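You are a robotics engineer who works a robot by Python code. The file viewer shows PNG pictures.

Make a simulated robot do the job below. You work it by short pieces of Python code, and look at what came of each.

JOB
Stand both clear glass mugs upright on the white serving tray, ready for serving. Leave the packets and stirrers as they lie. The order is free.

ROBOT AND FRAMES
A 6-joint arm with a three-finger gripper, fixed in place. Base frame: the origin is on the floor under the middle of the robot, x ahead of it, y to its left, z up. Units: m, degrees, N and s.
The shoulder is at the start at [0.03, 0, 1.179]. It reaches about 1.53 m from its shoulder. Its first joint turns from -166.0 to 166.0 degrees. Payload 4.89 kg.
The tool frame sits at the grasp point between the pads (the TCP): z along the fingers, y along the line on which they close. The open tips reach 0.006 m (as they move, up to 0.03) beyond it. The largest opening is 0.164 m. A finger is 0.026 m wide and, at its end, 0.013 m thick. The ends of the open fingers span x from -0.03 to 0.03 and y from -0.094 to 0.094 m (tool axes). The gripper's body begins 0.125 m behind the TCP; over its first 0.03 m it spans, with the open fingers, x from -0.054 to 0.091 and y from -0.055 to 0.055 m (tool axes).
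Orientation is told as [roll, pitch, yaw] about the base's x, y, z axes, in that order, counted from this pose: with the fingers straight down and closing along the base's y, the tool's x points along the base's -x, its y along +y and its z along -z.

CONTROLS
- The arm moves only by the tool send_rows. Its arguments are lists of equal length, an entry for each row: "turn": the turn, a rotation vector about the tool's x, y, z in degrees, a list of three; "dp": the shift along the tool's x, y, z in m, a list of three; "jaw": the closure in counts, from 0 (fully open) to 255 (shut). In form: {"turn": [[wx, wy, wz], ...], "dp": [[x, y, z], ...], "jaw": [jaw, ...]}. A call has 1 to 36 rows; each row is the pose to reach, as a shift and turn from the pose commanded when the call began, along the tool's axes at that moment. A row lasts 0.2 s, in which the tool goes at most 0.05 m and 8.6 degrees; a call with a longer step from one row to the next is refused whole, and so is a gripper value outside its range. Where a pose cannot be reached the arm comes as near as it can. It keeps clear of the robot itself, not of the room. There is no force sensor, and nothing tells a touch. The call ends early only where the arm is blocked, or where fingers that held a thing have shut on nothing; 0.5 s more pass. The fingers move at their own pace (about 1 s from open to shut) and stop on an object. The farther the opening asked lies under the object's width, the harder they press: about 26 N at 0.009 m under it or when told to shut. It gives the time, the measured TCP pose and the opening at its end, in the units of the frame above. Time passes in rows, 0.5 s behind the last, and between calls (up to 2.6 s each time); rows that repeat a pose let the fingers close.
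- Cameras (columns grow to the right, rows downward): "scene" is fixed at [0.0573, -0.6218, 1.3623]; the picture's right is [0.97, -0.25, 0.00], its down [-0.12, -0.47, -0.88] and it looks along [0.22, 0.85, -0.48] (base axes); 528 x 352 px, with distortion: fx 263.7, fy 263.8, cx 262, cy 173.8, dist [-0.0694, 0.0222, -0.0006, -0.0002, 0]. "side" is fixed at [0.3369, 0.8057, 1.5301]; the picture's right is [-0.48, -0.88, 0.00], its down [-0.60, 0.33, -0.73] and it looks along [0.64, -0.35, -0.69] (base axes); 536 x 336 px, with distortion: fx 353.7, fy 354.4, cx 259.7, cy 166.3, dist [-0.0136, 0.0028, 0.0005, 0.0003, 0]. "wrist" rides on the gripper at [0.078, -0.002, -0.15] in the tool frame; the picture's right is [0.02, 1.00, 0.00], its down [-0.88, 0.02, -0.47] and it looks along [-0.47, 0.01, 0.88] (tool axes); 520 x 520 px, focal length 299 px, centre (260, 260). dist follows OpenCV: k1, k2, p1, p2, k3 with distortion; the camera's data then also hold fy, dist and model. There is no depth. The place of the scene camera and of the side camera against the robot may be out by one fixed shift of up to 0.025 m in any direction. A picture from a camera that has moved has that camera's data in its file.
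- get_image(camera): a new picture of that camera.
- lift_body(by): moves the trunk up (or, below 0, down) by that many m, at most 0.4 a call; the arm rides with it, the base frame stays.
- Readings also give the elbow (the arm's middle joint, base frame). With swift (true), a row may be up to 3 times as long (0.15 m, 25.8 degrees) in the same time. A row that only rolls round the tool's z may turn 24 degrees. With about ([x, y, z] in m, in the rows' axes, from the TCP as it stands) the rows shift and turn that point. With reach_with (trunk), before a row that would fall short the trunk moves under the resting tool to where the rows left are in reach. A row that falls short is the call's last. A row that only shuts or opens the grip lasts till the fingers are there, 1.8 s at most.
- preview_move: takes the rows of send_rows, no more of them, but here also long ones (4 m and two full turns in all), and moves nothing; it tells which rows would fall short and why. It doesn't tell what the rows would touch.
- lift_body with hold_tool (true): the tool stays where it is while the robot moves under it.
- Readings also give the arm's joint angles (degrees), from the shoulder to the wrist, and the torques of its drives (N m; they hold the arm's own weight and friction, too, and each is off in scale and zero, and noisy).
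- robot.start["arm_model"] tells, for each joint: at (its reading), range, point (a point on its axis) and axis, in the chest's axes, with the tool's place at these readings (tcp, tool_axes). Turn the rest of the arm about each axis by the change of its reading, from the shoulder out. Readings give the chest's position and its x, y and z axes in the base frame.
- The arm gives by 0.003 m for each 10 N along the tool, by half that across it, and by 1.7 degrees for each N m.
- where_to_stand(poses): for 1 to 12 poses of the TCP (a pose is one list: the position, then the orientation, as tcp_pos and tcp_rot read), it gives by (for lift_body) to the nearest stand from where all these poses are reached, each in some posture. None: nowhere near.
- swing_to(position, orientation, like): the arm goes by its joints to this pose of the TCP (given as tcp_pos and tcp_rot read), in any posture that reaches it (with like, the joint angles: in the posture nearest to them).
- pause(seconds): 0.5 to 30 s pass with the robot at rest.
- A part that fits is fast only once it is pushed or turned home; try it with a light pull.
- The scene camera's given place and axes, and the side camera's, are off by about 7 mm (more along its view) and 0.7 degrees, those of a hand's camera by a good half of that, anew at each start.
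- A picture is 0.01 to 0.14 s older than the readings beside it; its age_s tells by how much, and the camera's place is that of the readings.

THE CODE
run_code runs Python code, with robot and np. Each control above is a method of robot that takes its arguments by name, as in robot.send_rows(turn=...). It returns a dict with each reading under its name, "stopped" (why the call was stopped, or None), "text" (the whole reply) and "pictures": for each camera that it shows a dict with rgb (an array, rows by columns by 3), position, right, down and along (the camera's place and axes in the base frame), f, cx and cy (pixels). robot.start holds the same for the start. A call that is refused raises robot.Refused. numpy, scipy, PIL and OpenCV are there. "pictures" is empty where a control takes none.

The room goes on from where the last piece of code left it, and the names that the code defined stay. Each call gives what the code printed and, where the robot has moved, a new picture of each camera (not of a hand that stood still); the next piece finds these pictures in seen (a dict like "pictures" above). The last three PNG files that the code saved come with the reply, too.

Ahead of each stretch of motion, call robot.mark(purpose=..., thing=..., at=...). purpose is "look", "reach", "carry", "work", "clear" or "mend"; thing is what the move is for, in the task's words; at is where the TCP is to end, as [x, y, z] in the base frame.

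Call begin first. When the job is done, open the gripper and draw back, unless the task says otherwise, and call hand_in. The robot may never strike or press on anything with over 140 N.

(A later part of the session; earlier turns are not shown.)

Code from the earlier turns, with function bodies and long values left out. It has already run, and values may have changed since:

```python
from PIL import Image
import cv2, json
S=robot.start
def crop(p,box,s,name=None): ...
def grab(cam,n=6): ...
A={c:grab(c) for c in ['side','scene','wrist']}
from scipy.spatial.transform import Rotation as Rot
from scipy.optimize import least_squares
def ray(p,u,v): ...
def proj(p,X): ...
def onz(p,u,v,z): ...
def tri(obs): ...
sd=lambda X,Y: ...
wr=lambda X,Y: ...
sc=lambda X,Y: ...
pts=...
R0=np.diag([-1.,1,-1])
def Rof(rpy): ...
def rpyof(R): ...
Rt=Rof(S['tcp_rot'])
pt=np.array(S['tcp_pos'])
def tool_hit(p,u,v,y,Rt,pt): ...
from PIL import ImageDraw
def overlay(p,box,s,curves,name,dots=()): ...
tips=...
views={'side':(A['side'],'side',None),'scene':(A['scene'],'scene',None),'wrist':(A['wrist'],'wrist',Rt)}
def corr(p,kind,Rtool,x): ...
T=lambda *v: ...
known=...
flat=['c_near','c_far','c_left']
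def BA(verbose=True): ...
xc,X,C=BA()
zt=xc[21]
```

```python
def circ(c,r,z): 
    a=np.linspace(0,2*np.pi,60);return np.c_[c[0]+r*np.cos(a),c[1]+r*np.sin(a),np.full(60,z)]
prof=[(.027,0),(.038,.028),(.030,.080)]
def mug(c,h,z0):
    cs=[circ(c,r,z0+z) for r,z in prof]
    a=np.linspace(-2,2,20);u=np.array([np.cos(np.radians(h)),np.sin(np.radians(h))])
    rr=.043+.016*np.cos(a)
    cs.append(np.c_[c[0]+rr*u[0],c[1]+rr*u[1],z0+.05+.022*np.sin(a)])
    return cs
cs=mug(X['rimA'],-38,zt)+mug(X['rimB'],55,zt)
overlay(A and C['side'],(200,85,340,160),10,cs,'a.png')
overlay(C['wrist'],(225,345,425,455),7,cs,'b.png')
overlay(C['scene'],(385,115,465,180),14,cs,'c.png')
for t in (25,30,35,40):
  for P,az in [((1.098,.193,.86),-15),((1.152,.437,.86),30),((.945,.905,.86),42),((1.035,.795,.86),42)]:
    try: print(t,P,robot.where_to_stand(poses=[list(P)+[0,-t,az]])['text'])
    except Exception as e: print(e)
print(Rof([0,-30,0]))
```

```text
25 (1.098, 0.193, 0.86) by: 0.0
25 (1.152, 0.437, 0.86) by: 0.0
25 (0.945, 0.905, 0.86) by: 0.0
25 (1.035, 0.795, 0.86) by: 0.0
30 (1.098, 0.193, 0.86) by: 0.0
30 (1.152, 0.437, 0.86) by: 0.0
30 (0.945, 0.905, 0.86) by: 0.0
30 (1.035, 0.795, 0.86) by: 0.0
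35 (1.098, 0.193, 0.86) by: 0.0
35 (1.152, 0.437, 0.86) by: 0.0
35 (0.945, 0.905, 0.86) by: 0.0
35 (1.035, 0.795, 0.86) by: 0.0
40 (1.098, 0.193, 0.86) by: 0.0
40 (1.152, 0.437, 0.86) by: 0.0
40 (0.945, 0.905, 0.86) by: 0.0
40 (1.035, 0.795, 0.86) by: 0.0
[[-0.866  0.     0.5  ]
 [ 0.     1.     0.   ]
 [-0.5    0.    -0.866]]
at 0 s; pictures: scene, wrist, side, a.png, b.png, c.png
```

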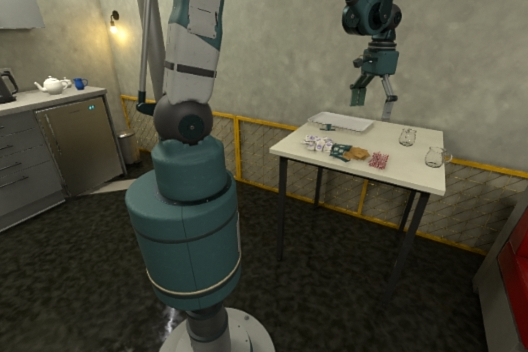

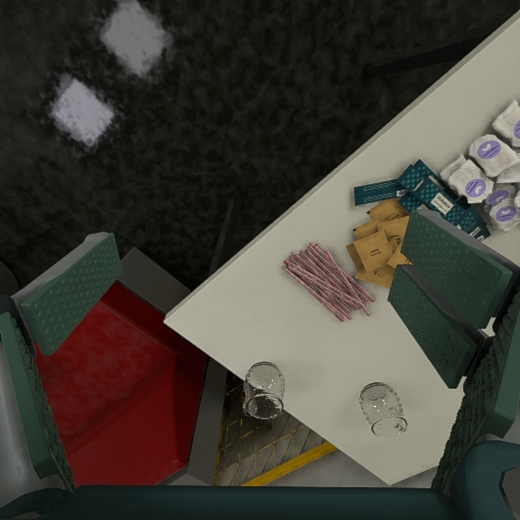

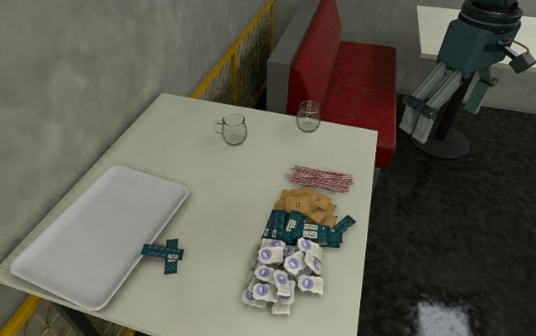

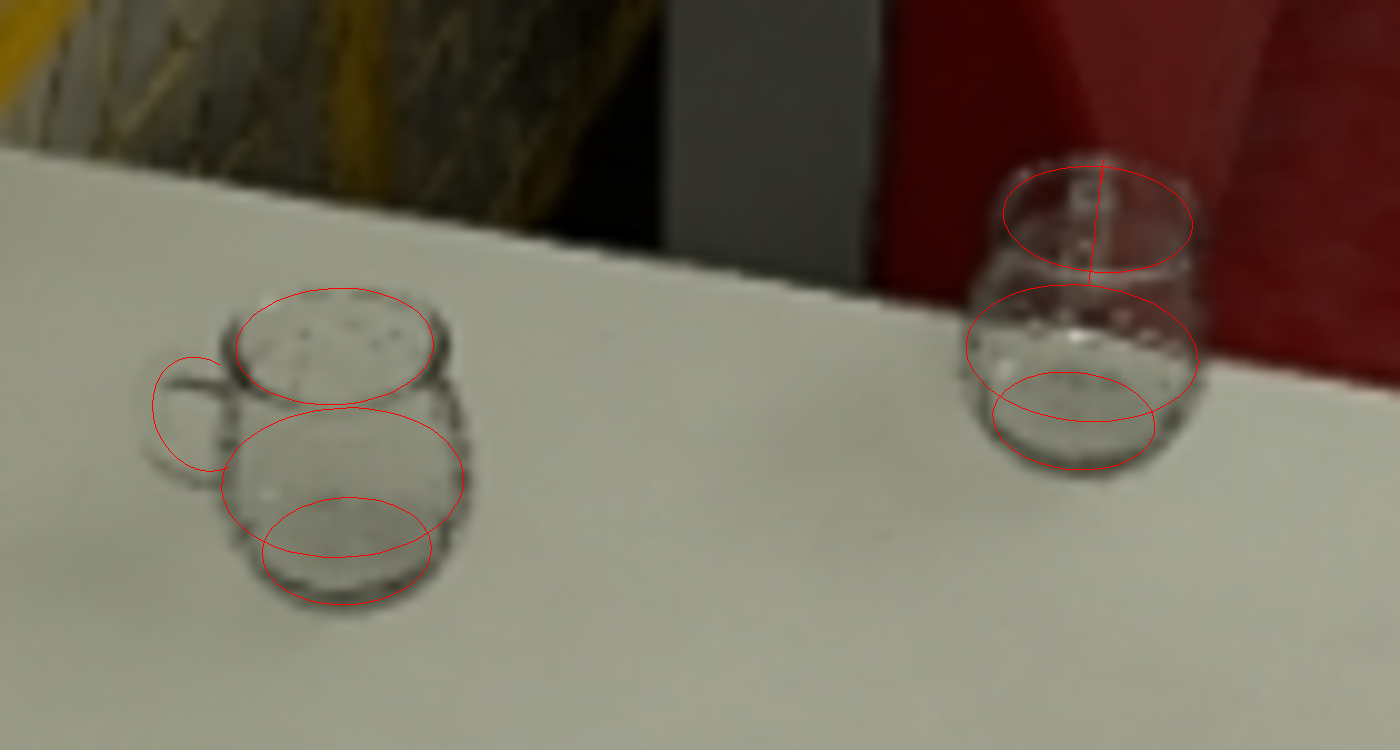

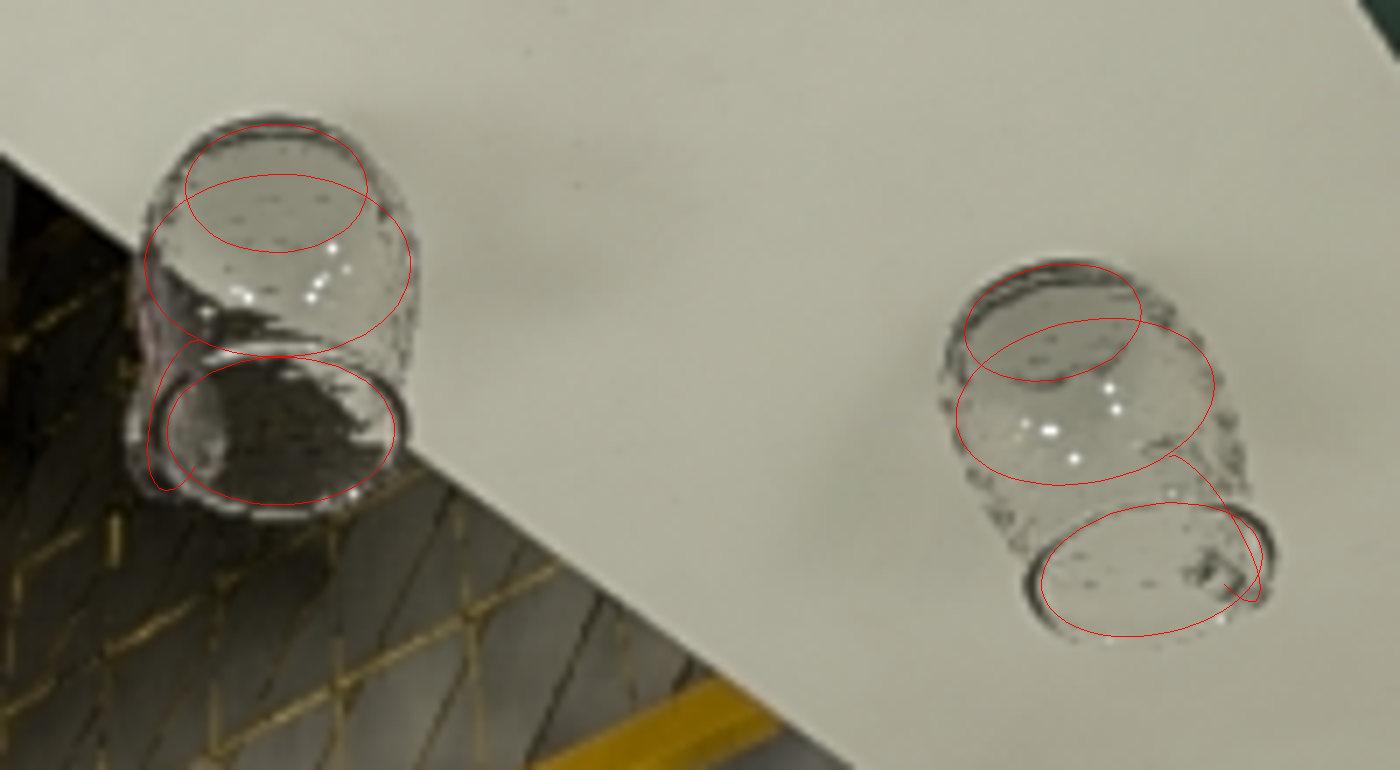

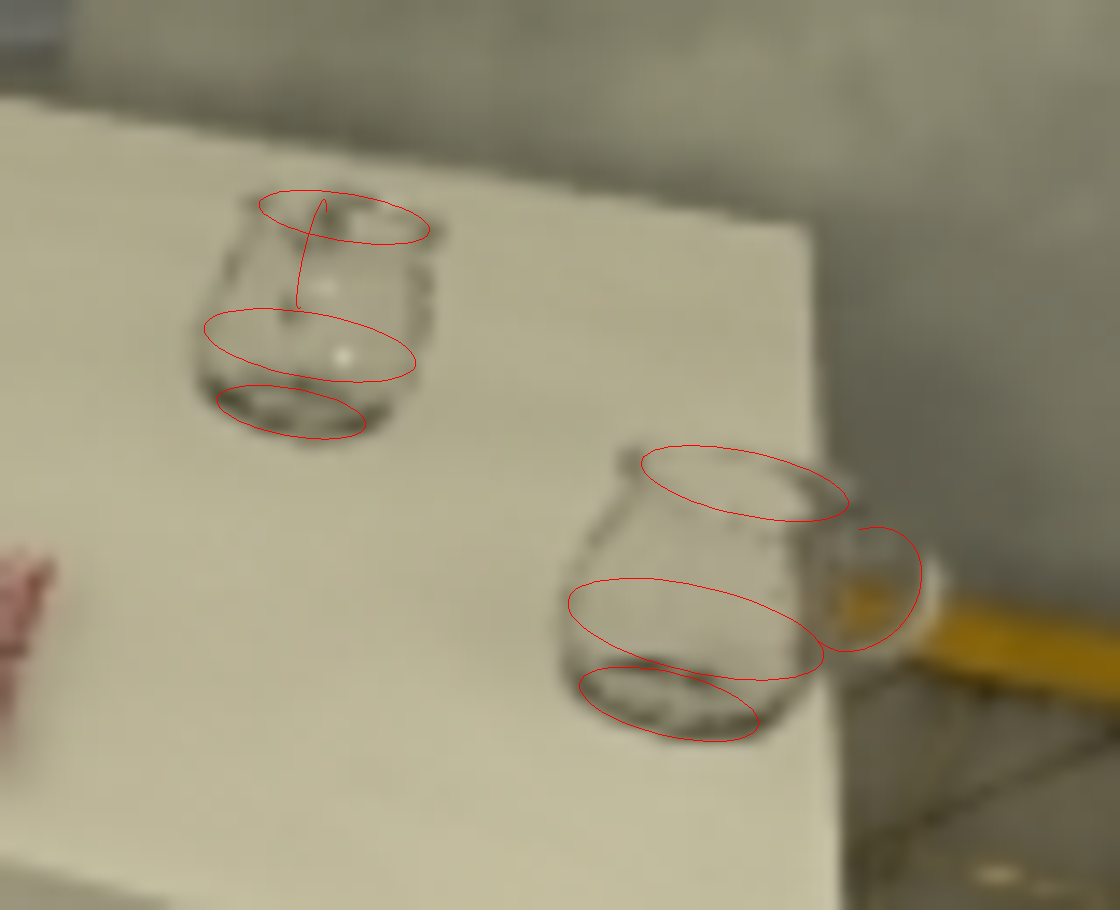

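```python
from scipy.spatial.transform import Slerp
from scipy.special import comb
cmd={'p':np.array(S['tcp_pos']),'R':Rof([0,0,0]),'jaw':0}
TILT=22
def Rg(az): return Rof([0,-TILT,az])
def bez(cp,s):
    cp=np.array(cp);n=len(cp)-1
    return sum(comb(n,i)*((1-s)**(n-i)*s**i)[:,None]*cp[i] for i in range(n+1))
def path(cp,Ra,Rb,n,j0,j1,rspan=(0,1),jspan=(0,1)):
    s=np.linspace(0,1,600);P=bez(cp,s);L=np.r_[0,np.cumsum(np.linalg.norm(np.diff(P,axis=0),axis=1))];L/=L[-1]
    t=np.arange(1,n+1)/n;e=(1-np.cos(np.pi*t))/2
    Q=bez(cp,np.interp(e,L,s));sl=Slerp([0,1],Rot.from_matrix([Ra,Rb]))
    f=lambda sp:np.clip((e-sp[0])/(sp[1]-sp[0]),0,1)
    return [(q,R,int(round(j))) for q,R,j in zip(Q,sl(f(rspan)).as_matrix(),j0+(j1-j0)*f(jspan))]
def rows(W):
    return dict(turn=[Rot.from_matrix(cmd['R'].T@R).as_rotvec(degrees=True).tolist() for p,R,j in W],
                dp=[(cmd['R'].T@(p-cmd['p'])).tolist() for p,R,j in W],jaw=[j for p,R,j in W])
def go(W):
    r=robot.send_rows(**rows(W))
    cmd.update(p=np.array(W[-1][0]),R=W[-1][1],jaw=W[-1][2])
    print(r['text'],'\nstopped',r['stopped'],'cmd',cmd['p'],rpyof(cmd['R']))
    return r
def grasp_pt(c,R,z0,h=.045,hb=.032):
    return np.array([c[0],c[1],z0+hb])-R[:,2]*(h-hb)/-R[2,2]
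RB=Rg(35);gB=grasp_pt(X['rimB'],RB,zt);preB=gB-RB[:,2]*.11
W=path([cmd['p'],cmd['p']+[.15,.08,0],preB-RB[:,2]*.13,preB],cmd['R'],RB,20,0,50,rspan=(0,.9))
print(gB,preB,np.linalg.norm(np.diff([w[0] for w in W],axis=0),axis=1).max())
RT=Rg(40);g1=grasp_pt((.94,.915),RT,zt+.004)
print(robot.preview_move(**rows(W+[(gB,RB,50),(gB+[0,0,.1],RB,50),(g1+[0,0,.1],RT,50),(g1,RT,50)]))['text'])
```

```text
[1.1476 0.4337 0.8668] [1.1138 0.4101 0.9687] 0.04196464126094907
every row is in reach
at 0 s; pictures: scene, wrist, side
```

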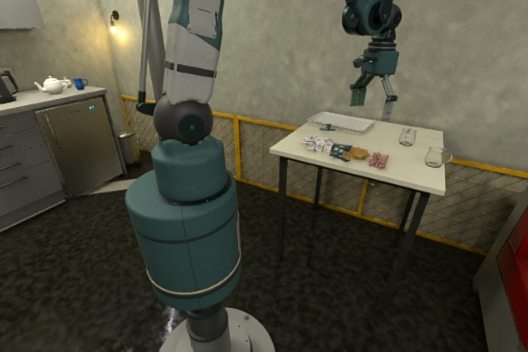

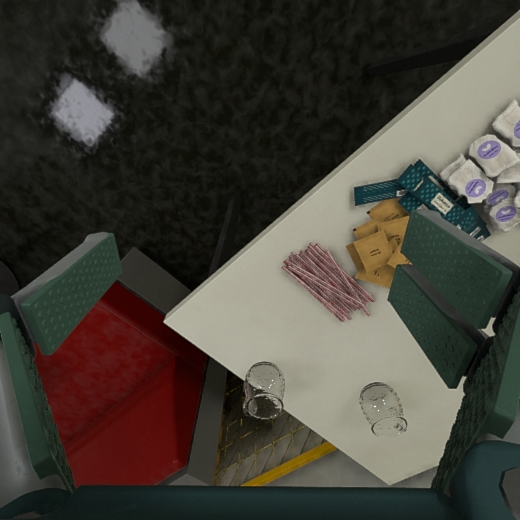

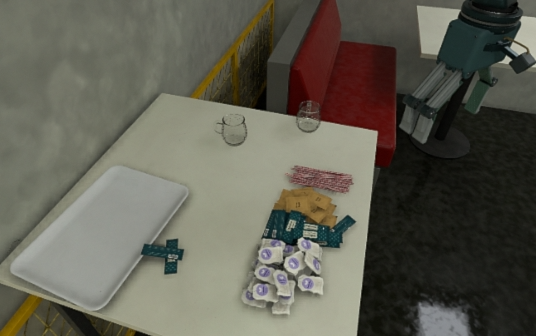

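```python
robot.mark(purpose='reach',thing='clear glass mug nearer the tray',at=gB.tolist())
r1=go(W)
```

```text
t: 4.5
tcp_pos: [1.1142, 0.4093, 0.9683]
tcp_rot: [0.2, -22.0, 35.1]
opening: 0.1317
joint angles: [-19.1, 54.4, 0.0, 120.9, 6.4, 68.8, -17.2]
joint torques: [0.19, -63.61, -1.34, -25.45, 0.29, -0.95, 0.25]
elbow: [0.4838, 0.161, 1.5252]
joints allow a turn about the tool's z of: [190.0, -150.0]
trunk travel left (down, up): [-0.226, 0.164]
chest position: [-0.0017, 0.0002, 1.1788]
chest axes: [[1.0, 0.0, 0.0], [0.0, 1.0, 0.0], [0.0, 0.0, 1.0]] 
stopped None cmd [1.1138 0.4101 0.9687] [ -0. -22.  35.]
at 5 s; pictures: scene, wrist, side
```

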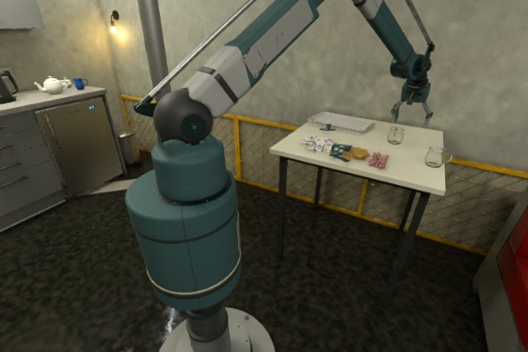

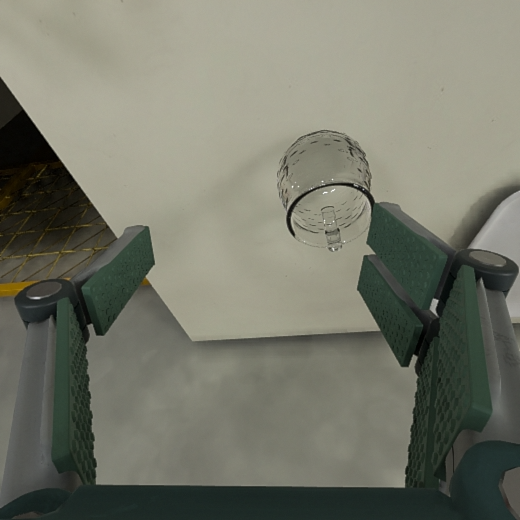

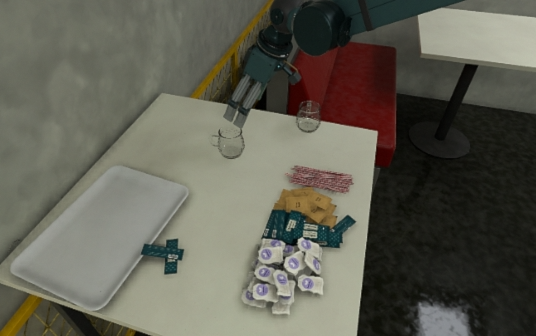

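```python
B={c:grab(c,4) for c in ['side','scene','wrist']}
R1=Rof(r1['tcp_rot']);p1=np.array(r1['tcp_pos'])
crop(B['wrist'],(260,115,400,265),8,'a.png')
crop(B['side'],(190,85,330,175),10,'b.png')
crop(B['scene'],(375,95,465,180),12,'c.png')
for c in B: print(c,np.abs(B[c]['rgb'].astype(float)-seen[c]['rgb']).max())
```

```text
side 81.0
scene 79.0
wrist 157.0
at 5 s; pictures: a.png, b.png, c.png
```

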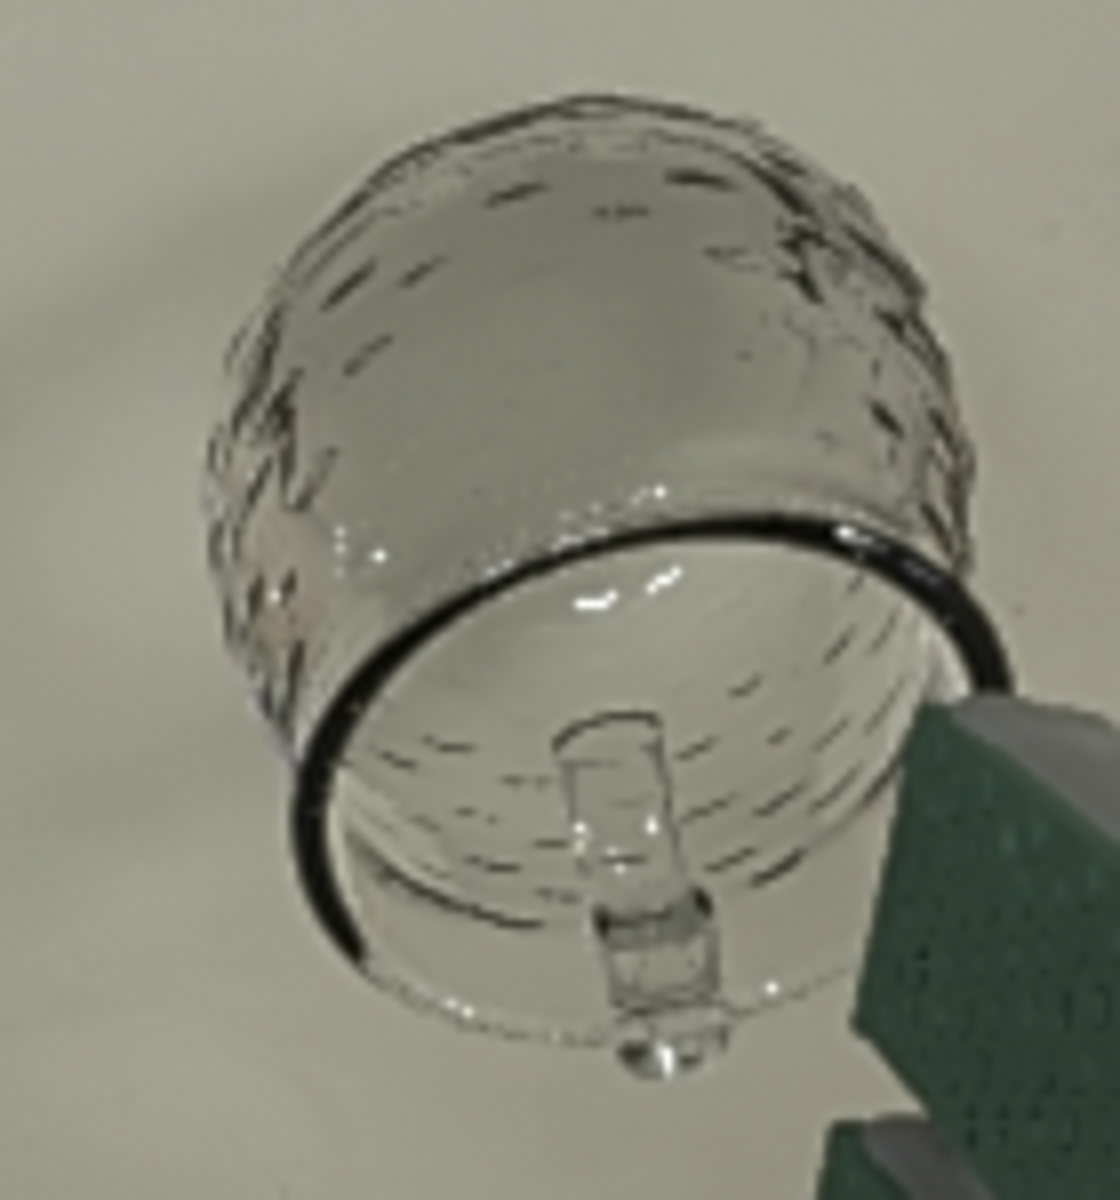

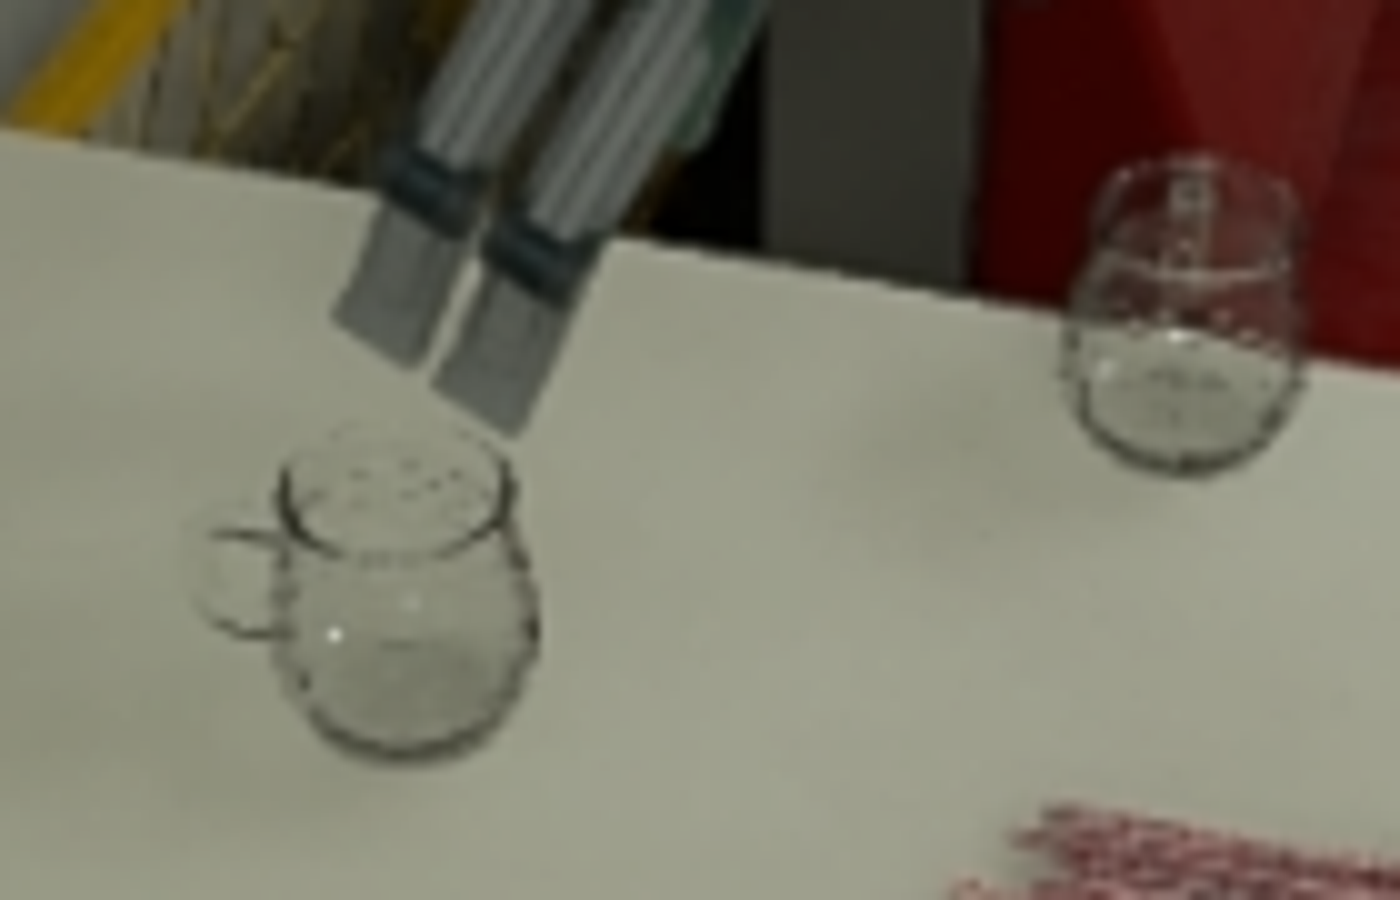

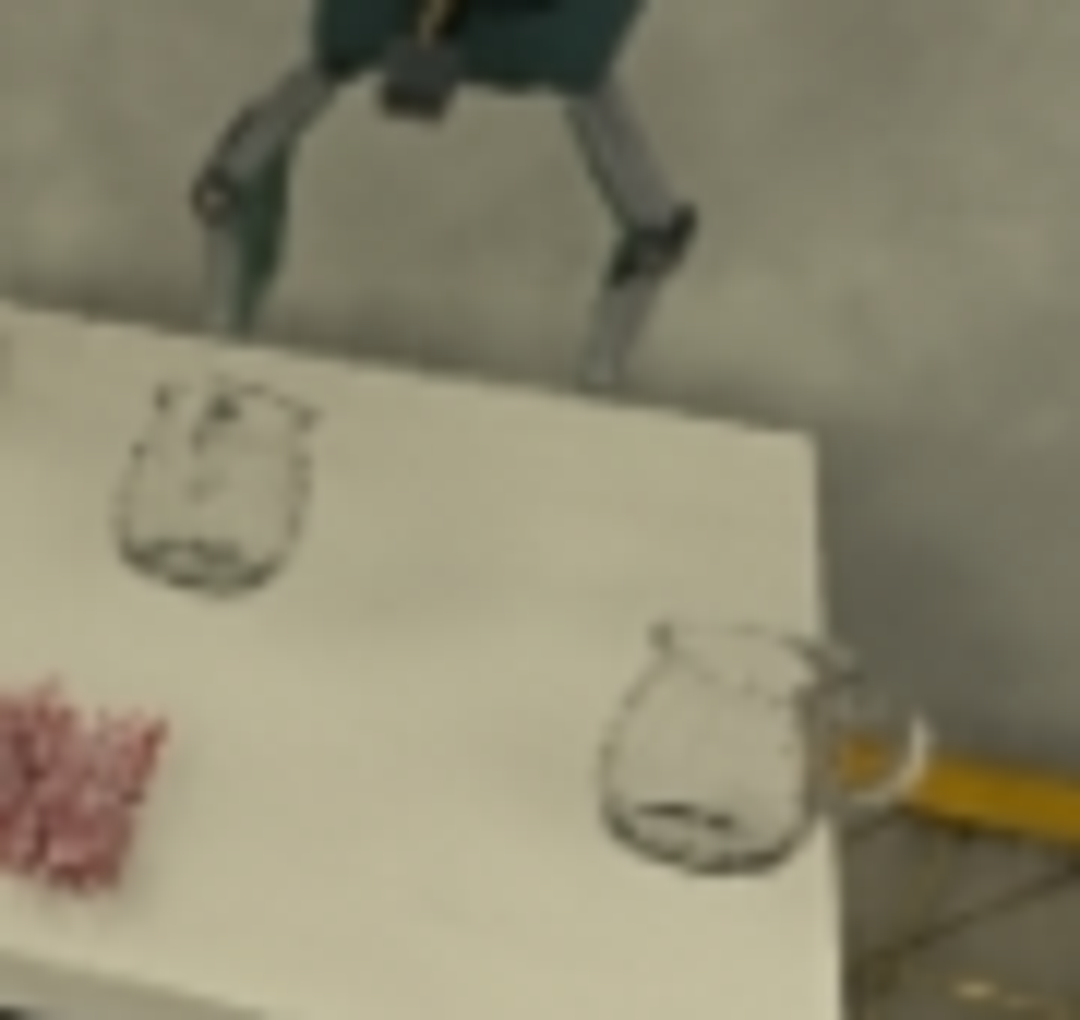

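```python
views['w1']=(B['wrist'],'wrist',R1)
cw=corr(*views['w1'],xc)
def fitcirc(p,uv,z):
    P=np.array([onz(p,u,v,z)[:2] for u,v in uv])
    o=least_squares(lambda x:np.linalg.norm(P-x[:2],axis=1)-x[2],np.r_[P.mean(0),.03]);return o.x,np.abs(o.fun).max()
uv=[(260+a/8,115+b/8) for a,b in [(291,825),(325,715),(420,620),(560,547),(740,513),(880,535),(975,605),(1012,690),(350,958),(470,1020),(580,1043),(800,995)]]
cc,e=fitcirc(cw,uv,zt+.08);print(cc,e)
u,v=proj(cw,[cc[0],cc[1],zt+.08])[0]
pts['rimB2']=[('side',190+397/10,85+492/10),('w1',u,v),('scene',375+238/12,95+408/12)]
g=cv2.cvtColor(B['wrist']['rgb'],cv2.COLOR_RGB2GRAY)
crop(B['wrist'],(170,320,220,360),16,'a.png')
pts['c_far']=pts['c_far'][:3]+[('w1',192.5,341.5)]
xc,X,C=BA();zt=xc[21]
for u,v,y in [(374,203.5,.066),(366.5,243,.066),(358,288,.066),(149,226,-.066),(154.5,263,-.066)]:
    print(tool_hit(C['w1'],u,v,y,R1,p1))
for u,v in [(190+33,85+32),(190+51.8,85+44)]: print('side',tool_hit(C['side'],u,v,.078,R1,p1))
prof=[(.029,0),(.036,.012),(.040,.03),(.038,.05),(.034,.080)]
overlay(C['w1'],(260,115,400,265),8,mug(X['rimB2'],50,zt),'b.png')
d=np.abs(B['wrist']['rgb'].astype(float)-seen['wrist']['rgb']).max(2)
Image.fromarray(np.clip(d*4,0,255).astype(np.uint8)).save('c.png')
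```

```text
[1.0968 0.4752 0.0337] 0.0008790819218492327
9.577605683625057 [[ 0.0024  0.      0.0013]
 [-0.0002 -0.0009 -0.0012]
 [-0.002  -0.0028  0.0005]
 [-0.0042  0.0023 -0.0042]
 [ 0.0017  0.0019 -0.0003]
 [-0.0001  0.0013  0.0026]
 [ 0.0012 -0.0132  0.0076]] table 0.8194237954626188 0.003277378462282616
c_near [ 0.9714 -0.0018  0.8194] [0.003  0.002  0.0033] [np.float64(0.3), np.float64(0.4), np.float64(0.7)]
c_far [1.5455 0.5568 0.8194] [0.0066 0.0032 0.0033] [np.float64(0.1), np.float64(0.4), np.float64(0.3), np.float64(0.2)]
rimA [1.1012 0.1925 0.8998] [0.0037 0.0016 0.003 ] [np.float64(0.4), np.float64(0.1), np.float64(0.7)]
rimB [1.1561 0.437  0.9003] [0.0038 0.0022 0.0029] [np.float64(0.3), np.float64(0.2), np.float64(0.4)]
pk1 [0.7088 0.3126 0.8258] [0.0014 0.0014 0.0028] [np.float64(0.4), np.float64(0.3), np.float64(0.3)]
pk2 [0.7345 0.3179 0.8294] [0.0015 0.0014 0.0027] [np.float64(0.2), np.float64(0.2), np.float64(0.4)]
lab1 [0.7009 0.4733 0.8494] [0.0014 0.0019 0.0026] [np.float64(0.2), np.float64(0.1), np.float64(0.6)]
stir [0.9402 0.3792 0.8281] [0.0027 0.0018 0.0033] [np.float64(0.5), np.float64(0.3)]
brown [0.8085 0.36   0.8379] [0.0018 0.0015 0.0029] [np.float64(0.2), np.float64(0.1)]
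lab2 [0.6507 0.4778 0.8422] [0.0013 0.0019 0.0026] [np.float64(0.1), np.float64(0.0), np.float64(0.2)]
c_left [0.4151 0.5692 0.8194] [0.0035 0.0051 0.0033] [np.float64(0.4)]
xpk [0.7951 0.7694 0.8242] [0.0036 0.0034 0.0051] [np.float64(0.0), np.float64(0.0)]
xpk2 [0.8853 0.7368 0.8207] [0.004  0.0033 0.0049] [np.float64(0.1), np.float64(0.2)]
rimB2 [1.0982 0.4776 0.8993] [0.0016 0.002  0.0026] [np.float64(0.2), np.float64(0.1), np.float64(0.6)]
[0.0295 0.066  0.0168]
[0.0051 0.066  0.0159]
[-0.0268  0.066   0.0146]
[ 0.0123 -0.066   0.0188]
[-0.0125 -0.066   0.0177]
side [-0.0316  0.078   0.016 ]
side [0.0308 0.078  0.0145]
at 5 s; pictures: a.png, b.png, c.png
```

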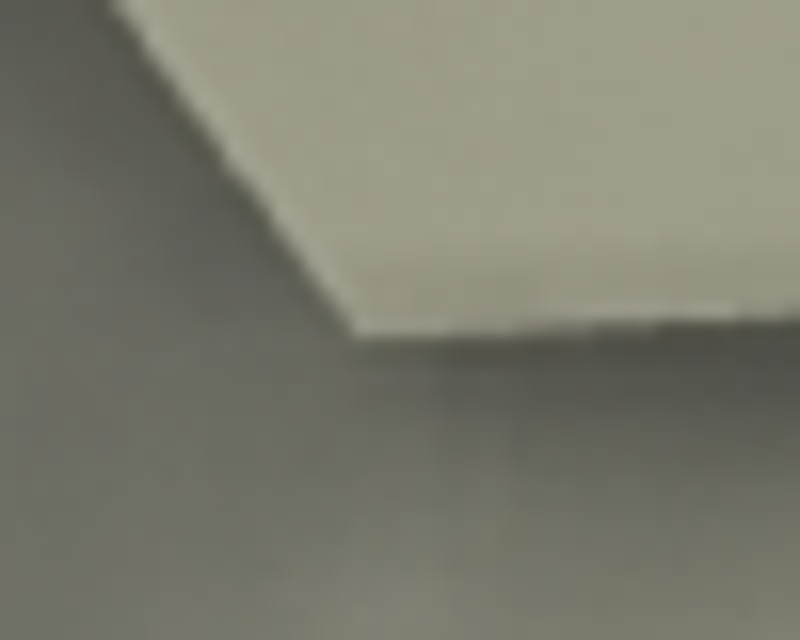

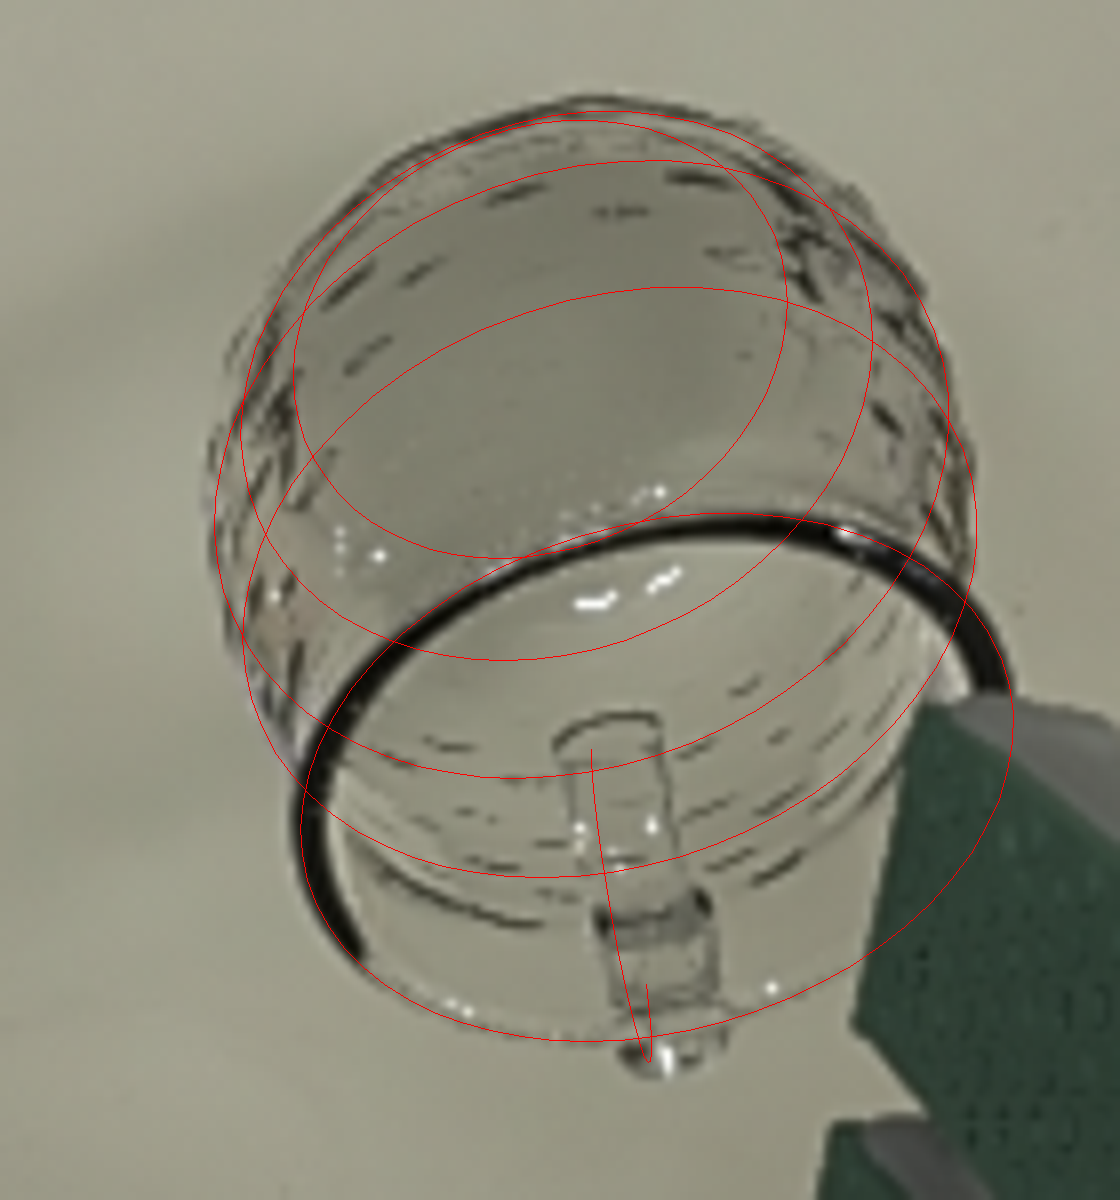

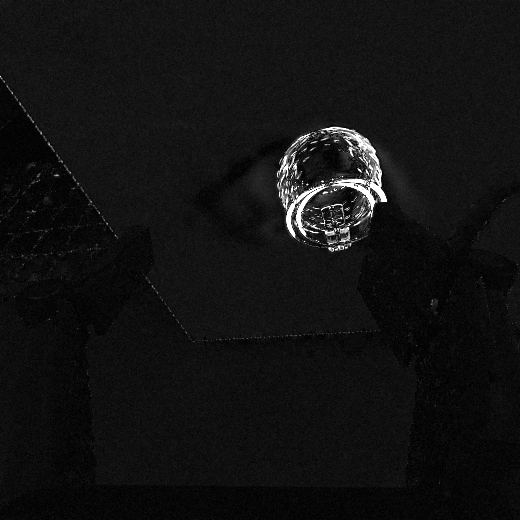

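```python
B2={c:grab(c,4) for c in ['side','scene','wrist']}
for c in B: print(c,np.abs(B[c]['rgb'].astype(float)-B2[c]['rgb']).max(),B[c]['age_s'],B2[c]['age_s'],seen[c]['age_s'])
d=np.abs(B['wrist']['rgb'].astype(float)-B2['wrist']['rgb']).max(2)
Image.fromarray(np.clip(d*4,0,255).astype(np.uint8)).save('c.png')
d=np.abs(A['side']['rgb'].astype(float)-B2['side']['rgb']).max(2)
Image.fromarray(np.clip(d*4,0,255).astype(np.uint8)).resize((1072,672)).save('b.png')
```

```text
side 3.0 0.094 0.094 0.094
scene 3.0 0.083 0.083 0.083
wrist 7.0 0.11 0.11 0.11
at 5 s; pictures: c.png, b.png
```

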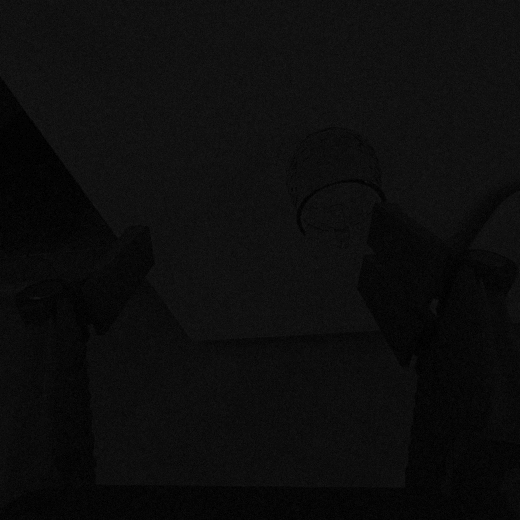

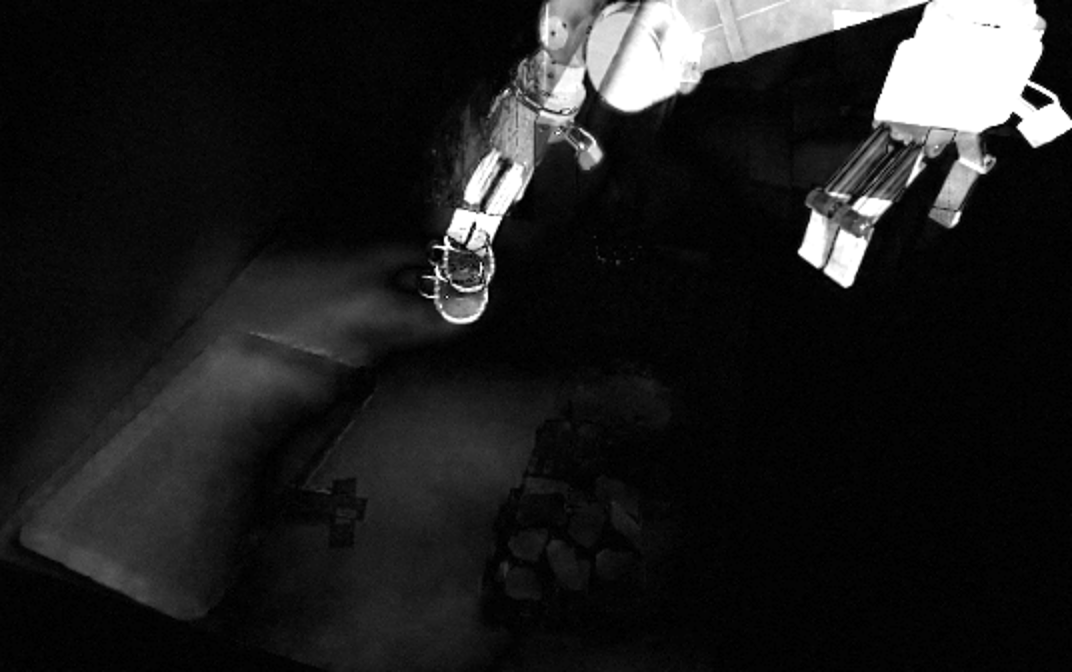

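```python
cB=X['rimB2'][:2].copy()
gB=grasp_pt(cB,RB,zt,h=.044);preB=gB-RB[:,2]*.113
W=path([cmd['p'],preB,preB,preB+RB[:,2]*.03,gB],RB,RB,12,50,50)
def clearance(W,c,z0,op):
    F=np.array([(x,s*y,z) for s,xs in((1,np.linspace(-.03,.03,7)),(-1,(-.013,0,.013))) for x in xs for y in(op/2,op/2+.013) for z in np.linspace(-.05,.02,8)])
    out=[]
    for p,R,j in W:
        Q=p+F@R.T;dr=np.maximum(np.linalg.norm(Q[:,:2]-c,axis=1)-.041,0);dz=np.maximum(Q[:,2]-z0-.081,0)
        out.append(np.hypot(dr,dz).min())
    return np.array(out)
cl=clearance(W,cB,zt,.131);print(cl)
assert cl.min()>.015
robot.mark(purpose='reach',thing='clear glass mug nearer the tray',at=gB.tolist())
r2=go(W)
```

```text
[0.039  0.0398 0.0423 0.047  0.0489 0.0363 0.0258 0.0245 0.0245 0.0245
 0.0245 0.0245]
t: 7.5
tcp_pos: [1.0941, 0.4755, 0.8626]
tcp_rot: [0.2, -22.0, 35.1]
opening: 0.1317
joint angles: [-22.9, 61.0, 0.0, 127.0, 5.0, 68.5, -13.2]
joint torques: [0.03, -64.7, -1.29, -25.51, 0.12, -0.85, 0.15]
elbow: [0.5079, 0.2009, 1.4663]
joints allow a turn about the tool's z of: [180.0, -160.0]
trunk travel left (down, up): [-0.226, 0.164]
chest position: [-0.0018, 0.0002, 1.1788]
chest axes: [[1.0, 0.0, 0.0001], [0.0, 1.0, 0.0], [-0.0001, 0.0, 1.0]] 
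stopped None cmd [1.0942 0.4748 0.8634] [ -0. -22.  35.]
at 7 s; pictures: scene, wrist, side
```

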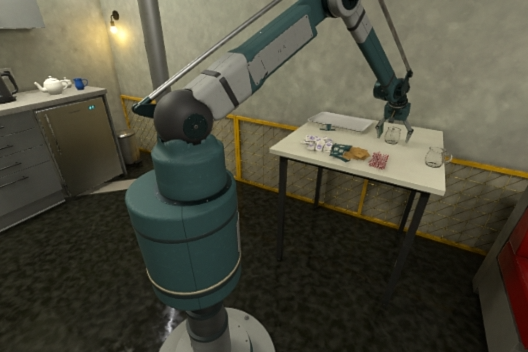

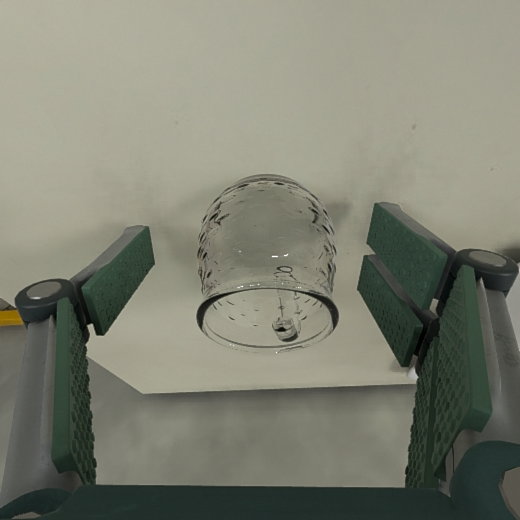

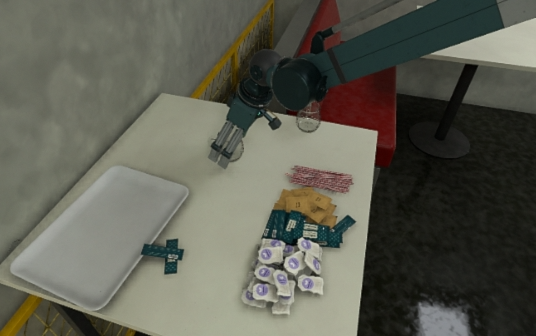

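```python
R2=Rof(r2['tcp_rot']);p2=np.array(r2['tcp_pos'])
w2=grab('wrist',3);cw=corr(w2,'wrist',R2,xc)
overlay(cw,(170,160,370,370),6,mug(cB,53,zt),'a.png')
crop(w2,(170,160,370,370),6,'b.png')
```

```text
at 7 s; pictures: a.png, b.png
```

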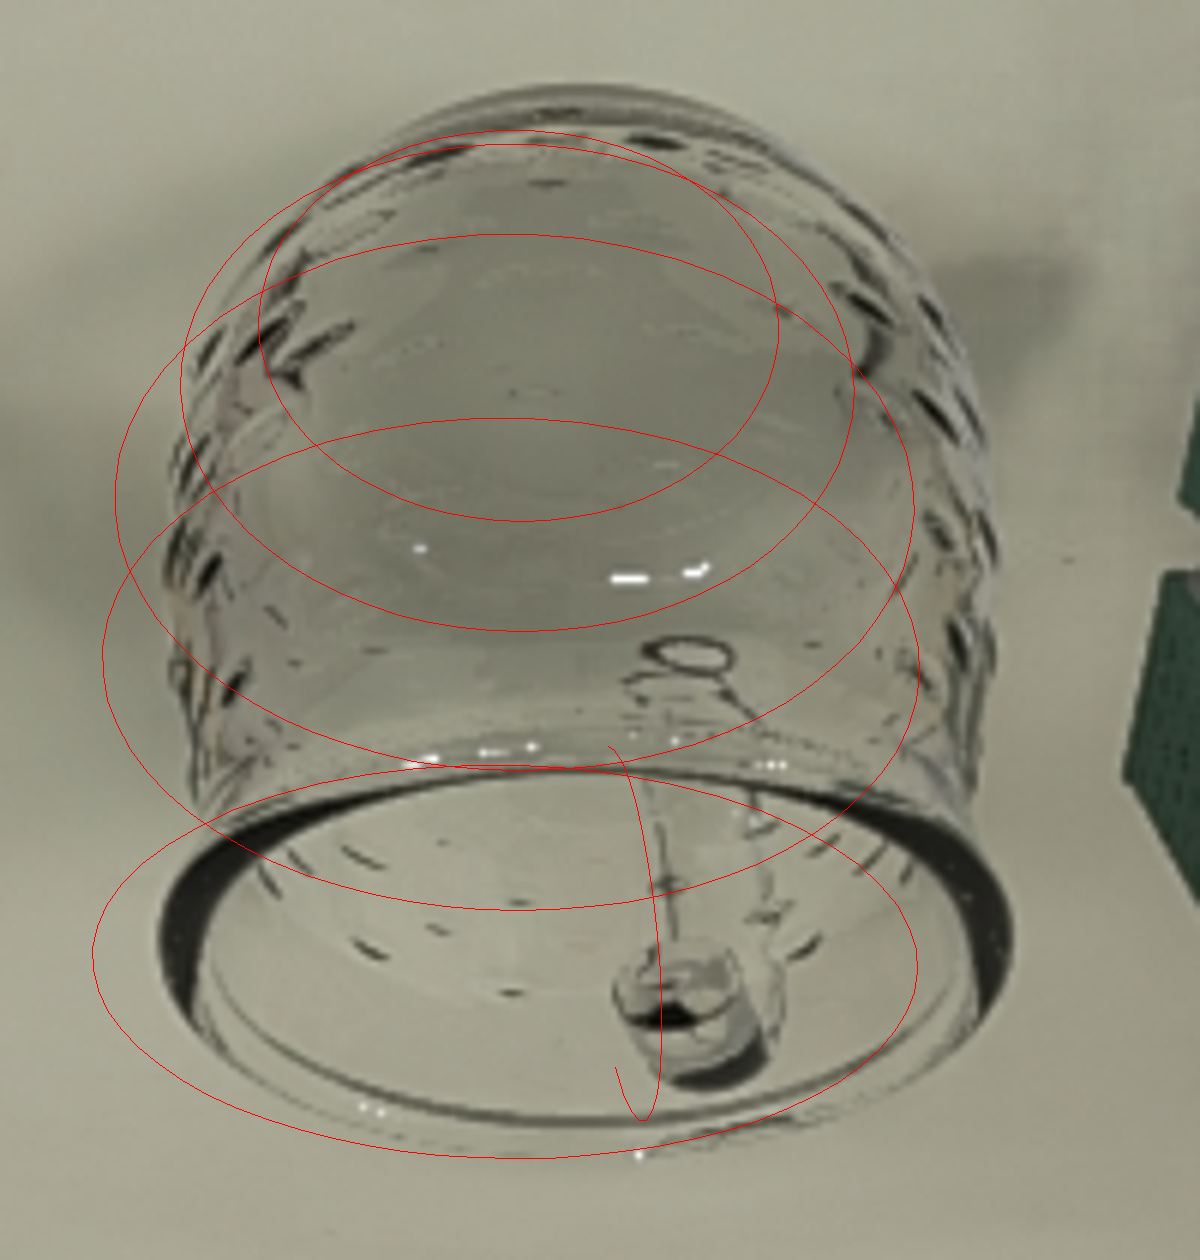

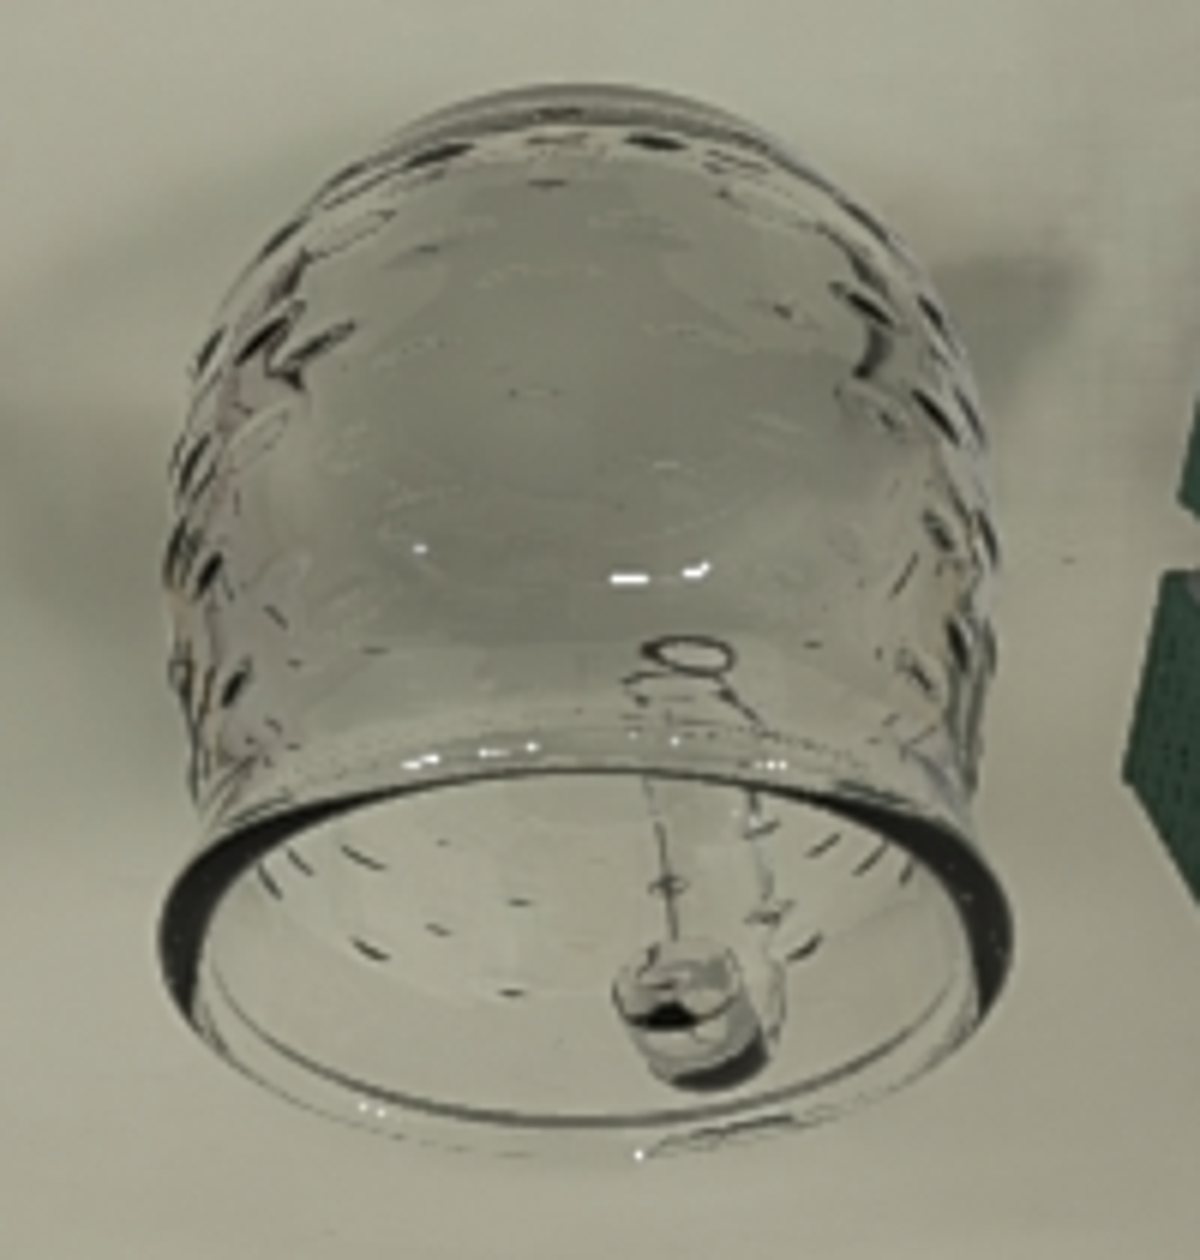

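```python
uv=[(170+a/6,160+b/6) for a,b in [(158,940),(200,855),(300,800),(590,752),(870,798),(970,852),(1014,940),(985,1025),(900,1092),(600,1158),(330,1112),(190,1020)]]
for z in (.076,.078,.08,.082,.084):
    cc,e=fitcirc(cw,uv,zt+z);print(z,cc,e, R2.T@(np.array([cc[0],cc[1],zt+.032])-p2))
for u,v in [(374,203.5),(358,288),(149,226),(154.5,263)]:
    o,d=ray(cw,u,v);o=R2.T@(o-p2);d=R2.T@d;print(o+d*(.016-o[2])/d[2])
print(proj(cw,X['c_far']))
s2=grab('scene',4)
a=crop(B['scene'],(375,110,420,155),16);b=crop(s2,(375,110,420,155),16)
Image.fromarray(np.vstack([a,b])).save('a.png')
crop(w2,(120,375,170,410),16,'b.png')
print(np.abs(w2['rgb'].astype(float)-seen['wrist']['rgb']).max())
d=np.abs(w2['rgb'].astype(float)-seen['wrist']['rgb']).max(2)
Image.fromarray(np.clip(d*4,0,255).astype(np.uint8)).save('c.png')
```

```text
0.076 [1.0991 0.4868 0.0368] 0.0008512528477184131 [-0.0056  0.0063  0.0143]
0.078 [1.0961 0.4845 0.0359] 0.0008283545789647614 [-0.0021  0.0062  0.0129]
0.08 [1.093  0.4821 0.0349] 0.0008054563103251575 [0.0015 0.006  0.0115]
0.082 [1.09   0.4798 0.0339] 0.0007825580416399719 [0.005  0.0058 0.01  ]
0.084 [1.0869 0.4774 0.0329] 0.0007596597728731086 [0.0086 0.0056 0.0086]
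[0.0315 0.066  0.016 ]
[-0.0259  0.067   0.016 ]
[ 0.0151 -0.0641  0.016 ]
[-0.0099 -0.0645  0.016 ]
[[142.476  394.1251]]
7.0
at 7 s; pictures: a.png, b.png, c.png
```

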